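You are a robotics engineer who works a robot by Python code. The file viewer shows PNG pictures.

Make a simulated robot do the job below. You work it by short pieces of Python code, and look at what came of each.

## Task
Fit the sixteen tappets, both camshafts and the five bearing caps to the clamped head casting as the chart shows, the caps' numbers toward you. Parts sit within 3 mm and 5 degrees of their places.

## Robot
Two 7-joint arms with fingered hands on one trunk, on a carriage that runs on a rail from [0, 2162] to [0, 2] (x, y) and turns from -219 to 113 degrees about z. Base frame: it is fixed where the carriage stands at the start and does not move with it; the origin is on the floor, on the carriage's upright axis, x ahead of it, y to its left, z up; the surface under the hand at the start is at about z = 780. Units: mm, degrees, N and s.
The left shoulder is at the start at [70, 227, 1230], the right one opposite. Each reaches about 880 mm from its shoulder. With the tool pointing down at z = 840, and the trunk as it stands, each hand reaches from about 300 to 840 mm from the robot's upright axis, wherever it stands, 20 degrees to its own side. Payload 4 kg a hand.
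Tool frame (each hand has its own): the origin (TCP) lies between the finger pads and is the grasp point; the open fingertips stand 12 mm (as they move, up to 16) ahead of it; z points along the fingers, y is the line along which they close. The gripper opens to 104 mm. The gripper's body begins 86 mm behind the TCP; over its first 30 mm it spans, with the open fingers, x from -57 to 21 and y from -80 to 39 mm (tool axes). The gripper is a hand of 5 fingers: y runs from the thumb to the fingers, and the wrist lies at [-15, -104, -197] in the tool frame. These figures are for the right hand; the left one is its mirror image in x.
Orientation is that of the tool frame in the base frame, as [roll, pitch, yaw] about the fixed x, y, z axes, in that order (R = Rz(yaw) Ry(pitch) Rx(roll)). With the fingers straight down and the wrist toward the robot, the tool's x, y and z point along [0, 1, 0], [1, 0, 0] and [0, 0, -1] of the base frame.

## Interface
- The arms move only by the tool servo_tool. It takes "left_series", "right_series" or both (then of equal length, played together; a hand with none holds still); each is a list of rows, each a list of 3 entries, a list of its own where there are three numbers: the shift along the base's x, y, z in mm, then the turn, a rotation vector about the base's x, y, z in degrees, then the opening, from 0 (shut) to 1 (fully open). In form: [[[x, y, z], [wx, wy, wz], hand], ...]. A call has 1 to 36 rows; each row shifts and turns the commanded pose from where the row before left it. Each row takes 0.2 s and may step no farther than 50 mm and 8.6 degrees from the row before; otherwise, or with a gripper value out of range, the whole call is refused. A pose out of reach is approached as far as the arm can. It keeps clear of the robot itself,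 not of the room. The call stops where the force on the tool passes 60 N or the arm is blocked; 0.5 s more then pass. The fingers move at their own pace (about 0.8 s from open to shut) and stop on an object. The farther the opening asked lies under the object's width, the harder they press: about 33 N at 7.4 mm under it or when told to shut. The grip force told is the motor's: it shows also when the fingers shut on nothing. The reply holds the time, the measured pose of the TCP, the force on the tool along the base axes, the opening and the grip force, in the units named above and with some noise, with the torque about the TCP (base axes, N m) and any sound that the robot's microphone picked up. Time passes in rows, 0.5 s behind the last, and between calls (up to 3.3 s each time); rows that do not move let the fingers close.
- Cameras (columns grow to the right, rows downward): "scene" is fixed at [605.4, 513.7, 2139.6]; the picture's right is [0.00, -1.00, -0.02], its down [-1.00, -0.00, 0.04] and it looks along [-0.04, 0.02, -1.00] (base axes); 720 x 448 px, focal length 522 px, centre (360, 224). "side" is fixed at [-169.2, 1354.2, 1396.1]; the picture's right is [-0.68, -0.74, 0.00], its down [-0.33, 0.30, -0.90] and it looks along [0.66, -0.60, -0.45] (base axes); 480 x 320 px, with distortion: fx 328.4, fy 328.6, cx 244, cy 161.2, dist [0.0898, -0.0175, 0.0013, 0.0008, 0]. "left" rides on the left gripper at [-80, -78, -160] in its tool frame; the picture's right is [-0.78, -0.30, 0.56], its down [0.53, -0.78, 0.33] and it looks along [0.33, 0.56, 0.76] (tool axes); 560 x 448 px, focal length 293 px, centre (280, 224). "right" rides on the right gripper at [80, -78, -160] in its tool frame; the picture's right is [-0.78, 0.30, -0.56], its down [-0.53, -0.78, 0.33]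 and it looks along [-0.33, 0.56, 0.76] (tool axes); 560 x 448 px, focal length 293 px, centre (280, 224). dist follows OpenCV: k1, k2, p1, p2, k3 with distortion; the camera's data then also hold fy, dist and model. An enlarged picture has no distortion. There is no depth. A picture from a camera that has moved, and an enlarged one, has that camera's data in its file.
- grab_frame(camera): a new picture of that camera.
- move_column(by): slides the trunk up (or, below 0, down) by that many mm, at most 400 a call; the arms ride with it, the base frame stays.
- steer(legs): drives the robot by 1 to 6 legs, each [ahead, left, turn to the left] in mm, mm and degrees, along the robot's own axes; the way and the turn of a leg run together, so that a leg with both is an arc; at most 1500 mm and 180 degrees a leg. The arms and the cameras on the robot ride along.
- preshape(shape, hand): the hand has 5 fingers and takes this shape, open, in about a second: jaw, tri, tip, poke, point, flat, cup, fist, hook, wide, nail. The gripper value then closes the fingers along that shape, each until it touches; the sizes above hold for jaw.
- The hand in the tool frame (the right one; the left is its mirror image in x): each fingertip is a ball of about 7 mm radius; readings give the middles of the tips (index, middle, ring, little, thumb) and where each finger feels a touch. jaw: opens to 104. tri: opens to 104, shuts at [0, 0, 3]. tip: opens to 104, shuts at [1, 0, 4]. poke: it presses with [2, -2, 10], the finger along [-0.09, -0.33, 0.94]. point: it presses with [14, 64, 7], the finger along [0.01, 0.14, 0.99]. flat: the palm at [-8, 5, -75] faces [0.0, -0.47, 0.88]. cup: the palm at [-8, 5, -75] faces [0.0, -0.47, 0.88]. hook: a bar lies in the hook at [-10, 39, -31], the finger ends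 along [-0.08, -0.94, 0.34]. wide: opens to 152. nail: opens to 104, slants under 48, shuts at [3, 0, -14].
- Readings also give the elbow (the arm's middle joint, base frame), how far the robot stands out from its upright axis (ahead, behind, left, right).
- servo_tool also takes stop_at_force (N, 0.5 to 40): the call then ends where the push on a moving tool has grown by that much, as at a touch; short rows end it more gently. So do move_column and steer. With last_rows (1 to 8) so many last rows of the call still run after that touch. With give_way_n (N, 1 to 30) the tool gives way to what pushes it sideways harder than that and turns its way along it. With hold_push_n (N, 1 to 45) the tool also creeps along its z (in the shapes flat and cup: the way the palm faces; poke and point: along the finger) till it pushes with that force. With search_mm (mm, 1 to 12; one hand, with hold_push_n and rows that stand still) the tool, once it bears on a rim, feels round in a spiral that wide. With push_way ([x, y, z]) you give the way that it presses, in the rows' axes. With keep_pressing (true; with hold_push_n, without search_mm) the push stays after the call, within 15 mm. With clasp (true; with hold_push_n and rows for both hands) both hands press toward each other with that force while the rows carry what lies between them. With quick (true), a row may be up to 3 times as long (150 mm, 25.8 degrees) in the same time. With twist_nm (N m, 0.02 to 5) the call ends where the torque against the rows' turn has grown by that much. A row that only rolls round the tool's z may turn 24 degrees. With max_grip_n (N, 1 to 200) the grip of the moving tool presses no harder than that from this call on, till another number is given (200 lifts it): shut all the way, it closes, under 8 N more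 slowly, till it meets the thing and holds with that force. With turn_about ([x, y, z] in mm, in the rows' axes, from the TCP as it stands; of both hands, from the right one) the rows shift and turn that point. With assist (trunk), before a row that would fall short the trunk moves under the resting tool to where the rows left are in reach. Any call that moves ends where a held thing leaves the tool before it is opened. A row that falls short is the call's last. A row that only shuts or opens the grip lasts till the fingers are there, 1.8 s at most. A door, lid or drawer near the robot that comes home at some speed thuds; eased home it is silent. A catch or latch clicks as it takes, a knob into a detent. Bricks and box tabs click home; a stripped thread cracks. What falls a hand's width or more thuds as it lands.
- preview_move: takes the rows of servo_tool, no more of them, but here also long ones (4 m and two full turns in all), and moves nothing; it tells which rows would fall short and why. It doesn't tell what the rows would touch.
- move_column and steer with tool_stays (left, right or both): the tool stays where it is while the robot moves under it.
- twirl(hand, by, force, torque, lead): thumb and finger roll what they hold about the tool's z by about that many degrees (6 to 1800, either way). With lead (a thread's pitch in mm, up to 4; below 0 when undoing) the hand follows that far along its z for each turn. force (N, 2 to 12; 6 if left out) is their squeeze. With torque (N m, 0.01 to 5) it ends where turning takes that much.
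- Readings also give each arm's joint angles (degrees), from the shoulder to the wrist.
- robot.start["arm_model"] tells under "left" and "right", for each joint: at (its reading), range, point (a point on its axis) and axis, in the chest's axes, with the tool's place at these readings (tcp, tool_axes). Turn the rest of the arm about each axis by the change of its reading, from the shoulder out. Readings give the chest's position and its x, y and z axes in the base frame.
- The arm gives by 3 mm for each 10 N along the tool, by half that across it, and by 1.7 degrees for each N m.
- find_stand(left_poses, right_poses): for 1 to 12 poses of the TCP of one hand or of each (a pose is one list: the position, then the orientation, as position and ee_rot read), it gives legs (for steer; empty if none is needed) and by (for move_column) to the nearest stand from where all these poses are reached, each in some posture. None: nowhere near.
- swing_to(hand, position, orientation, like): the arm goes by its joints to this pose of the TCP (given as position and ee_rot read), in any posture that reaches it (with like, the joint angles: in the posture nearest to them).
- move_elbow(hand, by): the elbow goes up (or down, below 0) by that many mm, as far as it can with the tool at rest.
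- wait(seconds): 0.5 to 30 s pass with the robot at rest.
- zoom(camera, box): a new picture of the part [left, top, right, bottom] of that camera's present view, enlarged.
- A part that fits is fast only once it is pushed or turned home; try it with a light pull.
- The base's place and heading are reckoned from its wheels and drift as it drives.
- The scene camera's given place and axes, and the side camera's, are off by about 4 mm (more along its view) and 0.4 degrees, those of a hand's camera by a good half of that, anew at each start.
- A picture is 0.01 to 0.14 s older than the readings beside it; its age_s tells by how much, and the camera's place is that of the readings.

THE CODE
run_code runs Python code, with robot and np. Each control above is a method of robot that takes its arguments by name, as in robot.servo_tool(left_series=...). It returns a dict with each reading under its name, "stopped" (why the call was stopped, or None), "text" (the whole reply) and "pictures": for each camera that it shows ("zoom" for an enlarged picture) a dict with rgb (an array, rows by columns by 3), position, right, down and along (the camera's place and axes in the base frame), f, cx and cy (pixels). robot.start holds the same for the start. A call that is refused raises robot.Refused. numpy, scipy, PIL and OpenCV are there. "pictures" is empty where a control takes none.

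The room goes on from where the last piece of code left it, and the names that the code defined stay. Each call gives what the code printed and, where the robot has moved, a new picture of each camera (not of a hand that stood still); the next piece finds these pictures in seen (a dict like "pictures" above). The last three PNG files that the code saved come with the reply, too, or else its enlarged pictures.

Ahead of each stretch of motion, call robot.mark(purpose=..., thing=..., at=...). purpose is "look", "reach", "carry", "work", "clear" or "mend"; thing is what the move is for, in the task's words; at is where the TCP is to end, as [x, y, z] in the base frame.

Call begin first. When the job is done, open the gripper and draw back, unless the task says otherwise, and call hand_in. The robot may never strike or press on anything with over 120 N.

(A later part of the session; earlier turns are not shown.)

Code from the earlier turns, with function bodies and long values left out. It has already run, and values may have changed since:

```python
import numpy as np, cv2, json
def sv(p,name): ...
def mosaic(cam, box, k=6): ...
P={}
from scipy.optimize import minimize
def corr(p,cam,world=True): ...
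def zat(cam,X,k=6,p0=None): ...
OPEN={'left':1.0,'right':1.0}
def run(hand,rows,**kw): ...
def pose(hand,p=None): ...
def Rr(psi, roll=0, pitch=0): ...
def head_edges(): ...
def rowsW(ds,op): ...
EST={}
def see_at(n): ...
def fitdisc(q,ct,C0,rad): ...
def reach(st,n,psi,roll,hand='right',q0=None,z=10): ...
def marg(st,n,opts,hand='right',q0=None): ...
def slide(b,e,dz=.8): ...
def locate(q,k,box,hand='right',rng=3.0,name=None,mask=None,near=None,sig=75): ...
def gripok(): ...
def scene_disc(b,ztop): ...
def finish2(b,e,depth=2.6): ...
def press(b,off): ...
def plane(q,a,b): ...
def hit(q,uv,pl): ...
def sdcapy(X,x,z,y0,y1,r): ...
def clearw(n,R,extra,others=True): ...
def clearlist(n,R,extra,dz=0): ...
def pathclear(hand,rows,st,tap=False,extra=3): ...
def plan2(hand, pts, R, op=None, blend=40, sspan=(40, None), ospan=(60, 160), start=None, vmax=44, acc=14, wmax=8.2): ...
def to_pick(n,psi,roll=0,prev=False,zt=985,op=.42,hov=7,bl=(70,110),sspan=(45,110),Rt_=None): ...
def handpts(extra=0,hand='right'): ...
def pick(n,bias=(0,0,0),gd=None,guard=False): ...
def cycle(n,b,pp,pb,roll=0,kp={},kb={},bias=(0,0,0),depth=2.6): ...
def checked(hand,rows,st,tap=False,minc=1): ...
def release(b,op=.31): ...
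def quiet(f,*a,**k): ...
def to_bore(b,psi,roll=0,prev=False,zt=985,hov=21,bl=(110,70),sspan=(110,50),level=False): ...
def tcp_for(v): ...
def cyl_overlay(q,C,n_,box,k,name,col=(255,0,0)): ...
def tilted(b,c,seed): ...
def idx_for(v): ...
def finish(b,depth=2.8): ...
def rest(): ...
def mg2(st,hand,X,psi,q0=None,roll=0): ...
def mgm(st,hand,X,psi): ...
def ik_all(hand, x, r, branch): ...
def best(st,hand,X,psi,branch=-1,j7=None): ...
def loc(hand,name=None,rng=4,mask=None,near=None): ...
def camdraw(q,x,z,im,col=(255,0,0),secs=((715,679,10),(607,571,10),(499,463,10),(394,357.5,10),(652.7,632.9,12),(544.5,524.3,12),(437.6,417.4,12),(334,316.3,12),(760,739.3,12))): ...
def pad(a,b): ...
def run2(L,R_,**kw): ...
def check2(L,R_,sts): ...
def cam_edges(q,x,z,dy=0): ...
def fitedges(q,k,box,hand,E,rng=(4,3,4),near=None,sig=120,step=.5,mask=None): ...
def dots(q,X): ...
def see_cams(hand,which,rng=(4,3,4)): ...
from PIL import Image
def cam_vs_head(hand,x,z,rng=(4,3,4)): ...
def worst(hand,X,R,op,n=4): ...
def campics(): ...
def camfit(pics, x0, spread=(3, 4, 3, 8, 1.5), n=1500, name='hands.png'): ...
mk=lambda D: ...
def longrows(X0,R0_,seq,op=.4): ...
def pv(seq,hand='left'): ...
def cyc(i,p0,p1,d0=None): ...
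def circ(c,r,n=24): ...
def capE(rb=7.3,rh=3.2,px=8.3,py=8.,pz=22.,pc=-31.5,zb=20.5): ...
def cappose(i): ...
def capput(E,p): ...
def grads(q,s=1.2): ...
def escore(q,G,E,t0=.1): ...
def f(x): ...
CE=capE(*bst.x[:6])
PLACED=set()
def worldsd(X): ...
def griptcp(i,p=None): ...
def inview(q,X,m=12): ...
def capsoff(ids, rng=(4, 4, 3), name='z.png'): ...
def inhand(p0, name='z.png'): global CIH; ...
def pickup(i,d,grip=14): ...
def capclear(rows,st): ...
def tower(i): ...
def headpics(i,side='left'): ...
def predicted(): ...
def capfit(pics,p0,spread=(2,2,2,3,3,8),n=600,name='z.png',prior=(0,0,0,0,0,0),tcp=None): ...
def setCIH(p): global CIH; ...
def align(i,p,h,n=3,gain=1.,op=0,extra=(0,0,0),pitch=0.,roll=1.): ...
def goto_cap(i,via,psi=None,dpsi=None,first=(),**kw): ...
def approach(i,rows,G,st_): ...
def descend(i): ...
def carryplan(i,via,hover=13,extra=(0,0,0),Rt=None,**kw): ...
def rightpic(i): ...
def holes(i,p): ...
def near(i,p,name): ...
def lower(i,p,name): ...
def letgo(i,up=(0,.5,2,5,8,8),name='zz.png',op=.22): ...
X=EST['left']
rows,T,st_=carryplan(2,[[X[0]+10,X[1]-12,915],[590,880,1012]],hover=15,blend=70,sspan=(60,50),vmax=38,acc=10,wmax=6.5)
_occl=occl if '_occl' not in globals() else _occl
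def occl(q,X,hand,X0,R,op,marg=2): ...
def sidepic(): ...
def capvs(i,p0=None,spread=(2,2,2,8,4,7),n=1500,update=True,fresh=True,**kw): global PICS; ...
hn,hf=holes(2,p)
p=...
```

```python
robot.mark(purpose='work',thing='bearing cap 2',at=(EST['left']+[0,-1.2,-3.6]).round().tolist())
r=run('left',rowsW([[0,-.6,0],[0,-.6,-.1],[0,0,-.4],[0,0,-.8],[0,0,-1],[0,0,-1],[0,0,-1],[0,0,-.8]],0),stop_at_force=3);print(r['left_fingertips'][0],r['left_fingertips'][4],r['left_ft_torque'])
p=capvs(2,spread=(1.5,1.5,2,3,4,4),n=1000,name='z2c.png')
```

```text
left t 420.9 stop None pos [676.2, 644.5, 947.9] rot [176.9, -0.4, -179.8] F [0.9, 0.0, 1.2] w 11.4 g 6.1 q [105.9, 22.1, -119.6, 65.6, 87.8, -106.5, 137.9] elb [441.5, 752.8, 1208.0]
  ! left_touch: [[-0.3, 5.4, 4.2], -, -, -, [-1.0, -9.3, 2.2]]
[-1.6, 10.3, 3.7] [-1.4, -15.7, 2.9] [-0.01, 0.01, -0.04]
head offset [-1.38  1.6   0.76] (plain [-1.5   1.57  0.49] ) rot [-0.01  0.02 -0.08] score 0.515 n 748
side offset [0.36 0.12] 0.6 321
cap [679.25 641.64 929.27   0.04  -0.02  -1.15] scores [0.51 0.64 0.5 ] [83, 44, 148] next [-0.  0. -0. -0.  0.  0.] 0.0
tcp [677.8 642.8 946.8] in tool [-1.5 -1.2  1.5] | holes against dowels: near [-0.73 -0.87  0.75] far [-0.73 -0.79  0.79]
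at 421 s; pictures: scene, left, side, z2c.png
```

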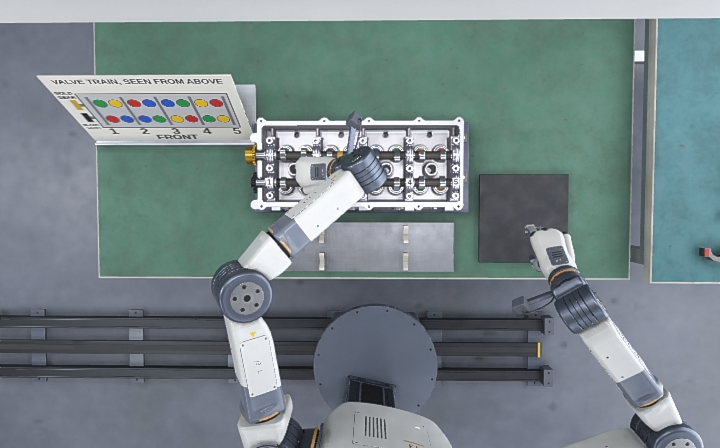

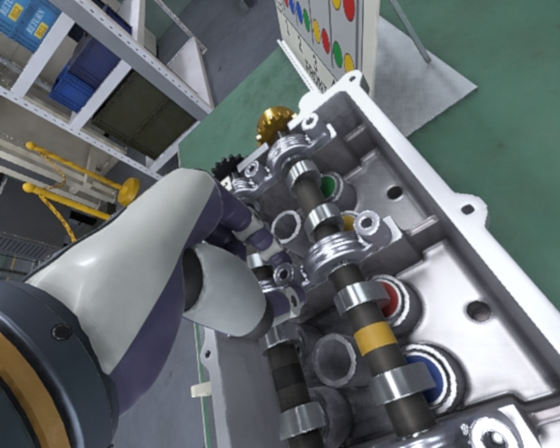

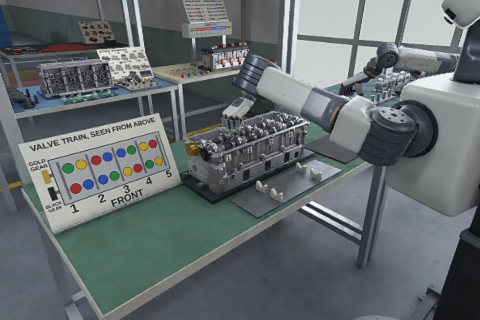

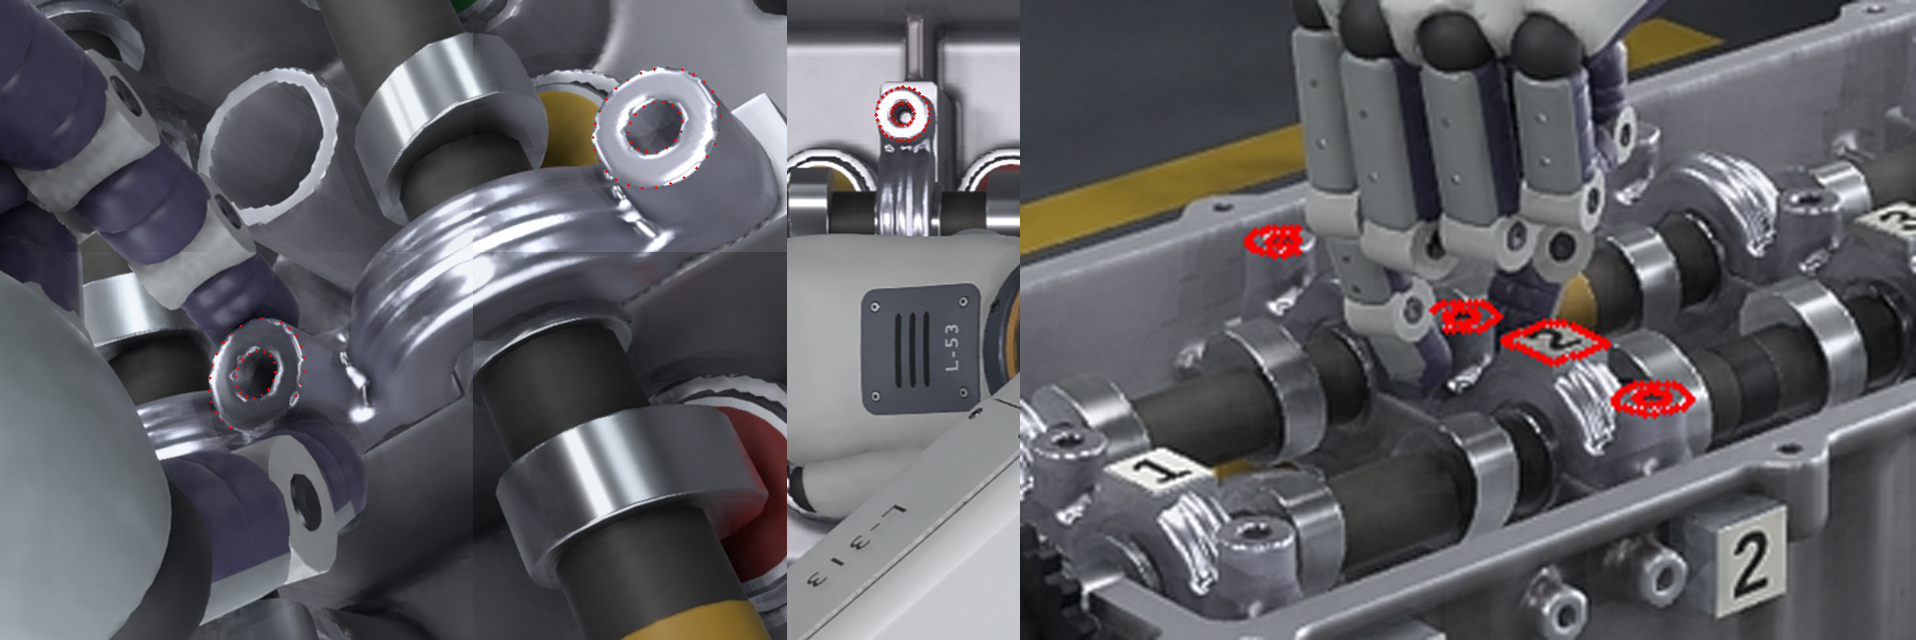

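```python
X,R=EST['left'],pose('left')[1];PLACED.add(2)
up=rowsW([[0,0,0],[0,0,.5],[0,0,2.5],[0,0,6]],.22);OPEN['left']=.22
END=np.array([490,930,1030.])
rows=up+plan2('left',[[X[0]-2,X[1]+3,1015],END],Rr(20),.8,blend=45,sspan=(45,5),ospan=(60,250),start=(X+[0,0,9],R),vmax=38,acc=10,wmax=6.5)
pvt=robot.preview_move(left_series=rows)['text'].split('\n')[0];c=pathclear('left',rows,(X,R));print(pvt,c)
if 'every row' in pvt and min(c[7:])>10:
    robot.mark(purpose='clear',thing='bearing cap 2',at=END.tolist())
    r=run('left',rows)
    bx_=np.array([240,110,480,220]);qs=corr(mosaic('scene',bx_,6),'scene');sv(qs,'final_top.png')
    a=zat('side',np.array([680,640,930.]),4);b=zat('side',np.array([680,430,930.]),5);Image.fromarray(np.hstack([a['rgb'],b['rgb']])).resize((1800,600),Image.BICUBIC).save('final_side.png')
```

```text
every row is in reach [1, 1, 1, 1, 1, 5, 20, 41, 52, 56, 57, 59, 63, 72, 84, 95, 111, 126, 144, 161, 173]
left t 426.4 stop None pos [487.1, 930.7, 1030.3] rot [-179.7, 0.0, 110.2] F [0.7, 0.4, 0.6] w 86.8 g 0.0 q [143.6, 106.3, -114.1, 122.6, 65.4, -95.6, 43.2] elb [142.4, 1037.9, 1062.4]
at 426 s; pictures: scene, left, side, final_top.png, final_side.png
```

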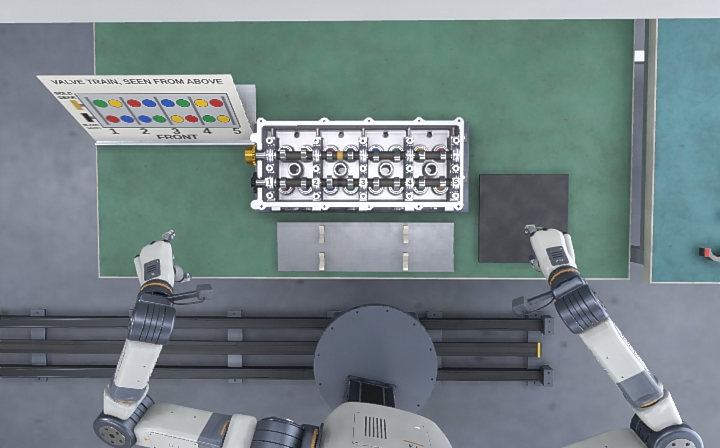

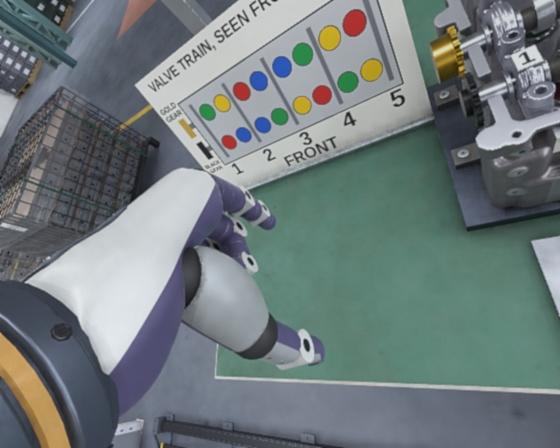

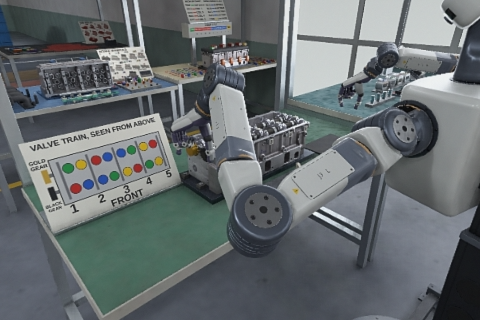

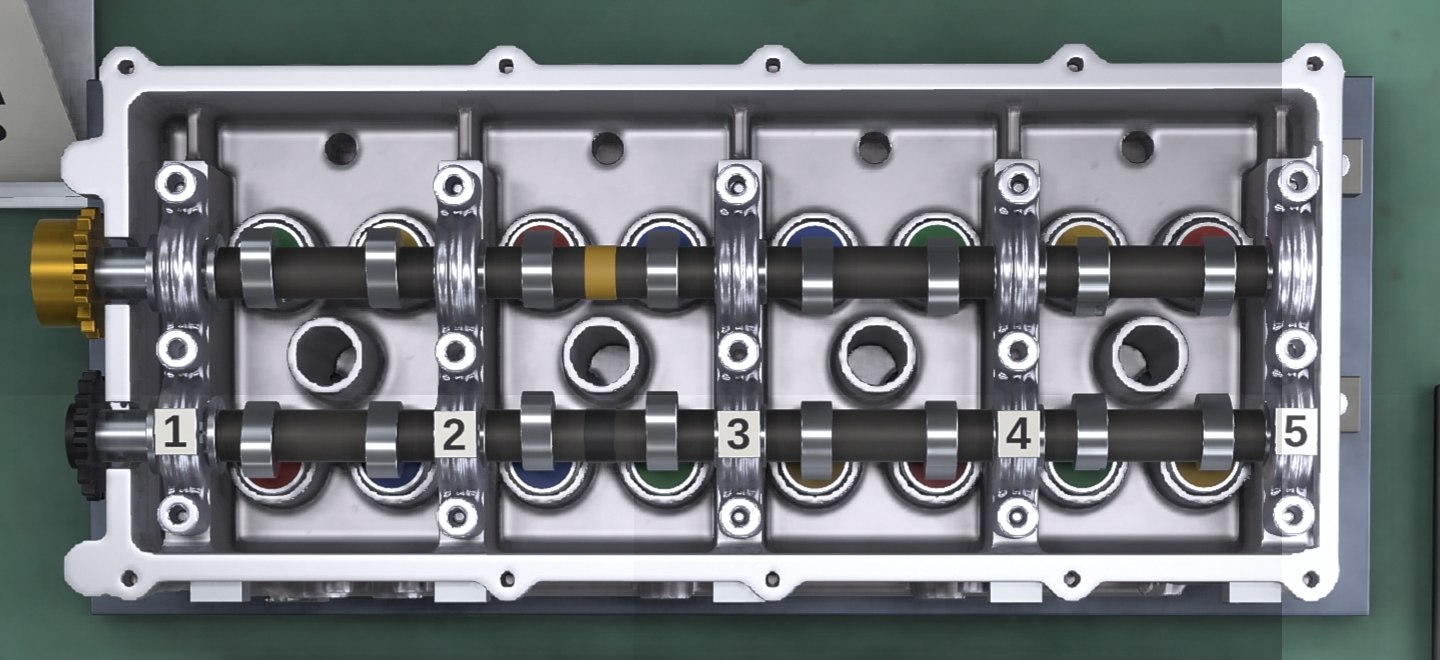

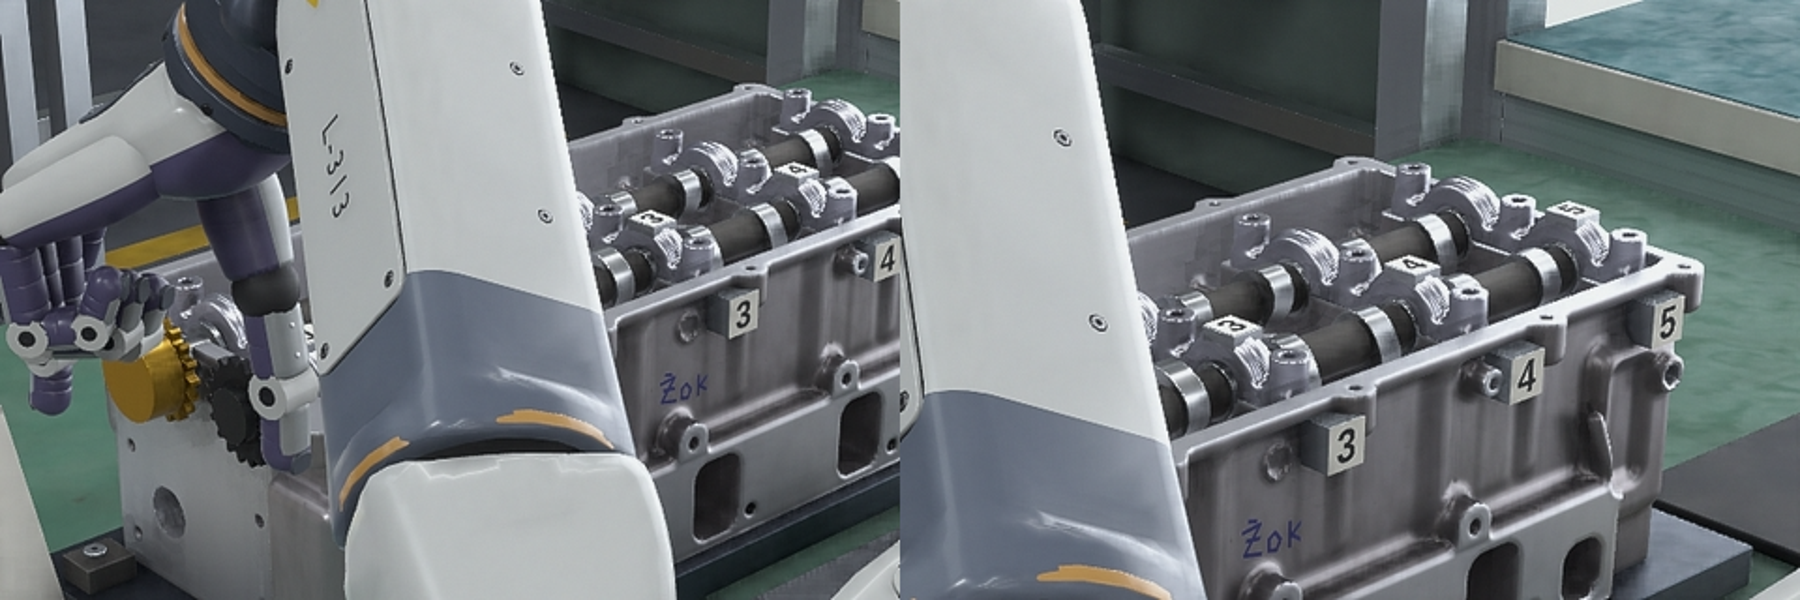

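```python
qs['position']=qs['position']-np.array([-.22,-.24,0]);Gs=grads(qs,1.2)
qd=corr(mosaic('side',np.array([235,100,320,150]),6),'side');qd['position']=qd['position']-qd['right']*.35-qd['down']*.12;Gd=grads(qd,1.2)
for i in range(1,6):
    def f(x):
        E=capput(CE,np.r_[tower(i)+x[:3],x[3],x[4],0]);s=escore(qs,Gs,E,.15).mean()
        if i>=4: s+=escore(qd,Gd,E,.15).mean()
        else: s-=((x[2]-.8)**2+x[4]**2)
        return -s
    x0=np.array([0,0,.8,0,0]);s=minimize(f,x0,method='Nelder-Mead',options=dict(initial_simplex=np.vstack([x0,x0+.4*np.eye(5)])));print('cap',i,'dx,dy,dz,yaw,pitch',s.x.round(2),'(height measured here)' if i>=4 else '(height as measured at release)')
for n,x in(('black',648.2),('gold',711.2)):
    E=cam_edges(qs,x,928,0);E=E[np.min([np.abs(E[:,1]-P['t%d'%i][1]) for i in range(1,6)],0)>8.7];print(n,fitedges(qs,6,bx_,'scene',E,rng=(3,3,0))[0].round(2))
sv(robot.grab_frame(camera='scene')['pictures']['scene'],'end.png')
```

```text
cap 1 dx,dy,dz,yaw,pitch [ 0.51 -0.45  0.8   0.02 -0.  ] (height as measured at release)
cap 2 dx,dy,dz,yaw,pitch [-0.56  0.14  0.8   0.4  -0.  ] (height as measured at release)
cap 3 dx,dy,dz,yaw,pitch [-0.26  0.58  0.8   0.5   0.  ] (height as measured at release)
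cap 4 dx,dy,dz,yaw,pitch [-0.41  1.03  0.58 -0.2   0.47] (height measured here)
cap 5 dx,dy,dz,yaw,pitch [ 0.53  0.04  0.93 -0.51  0.19] (height measured here)
black [-0.11 -0.59  0.  ]
gold [-0.19 -0.89 -0.  ]
at 426 s; pictures: end.png
```

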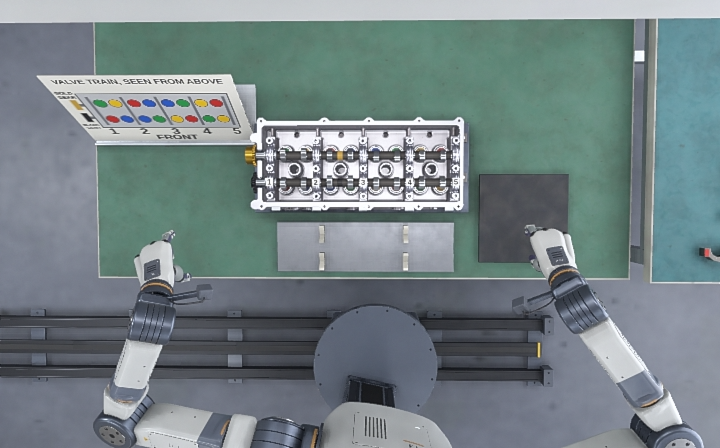

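Request:
hand_in()

```text
Handed in.
```

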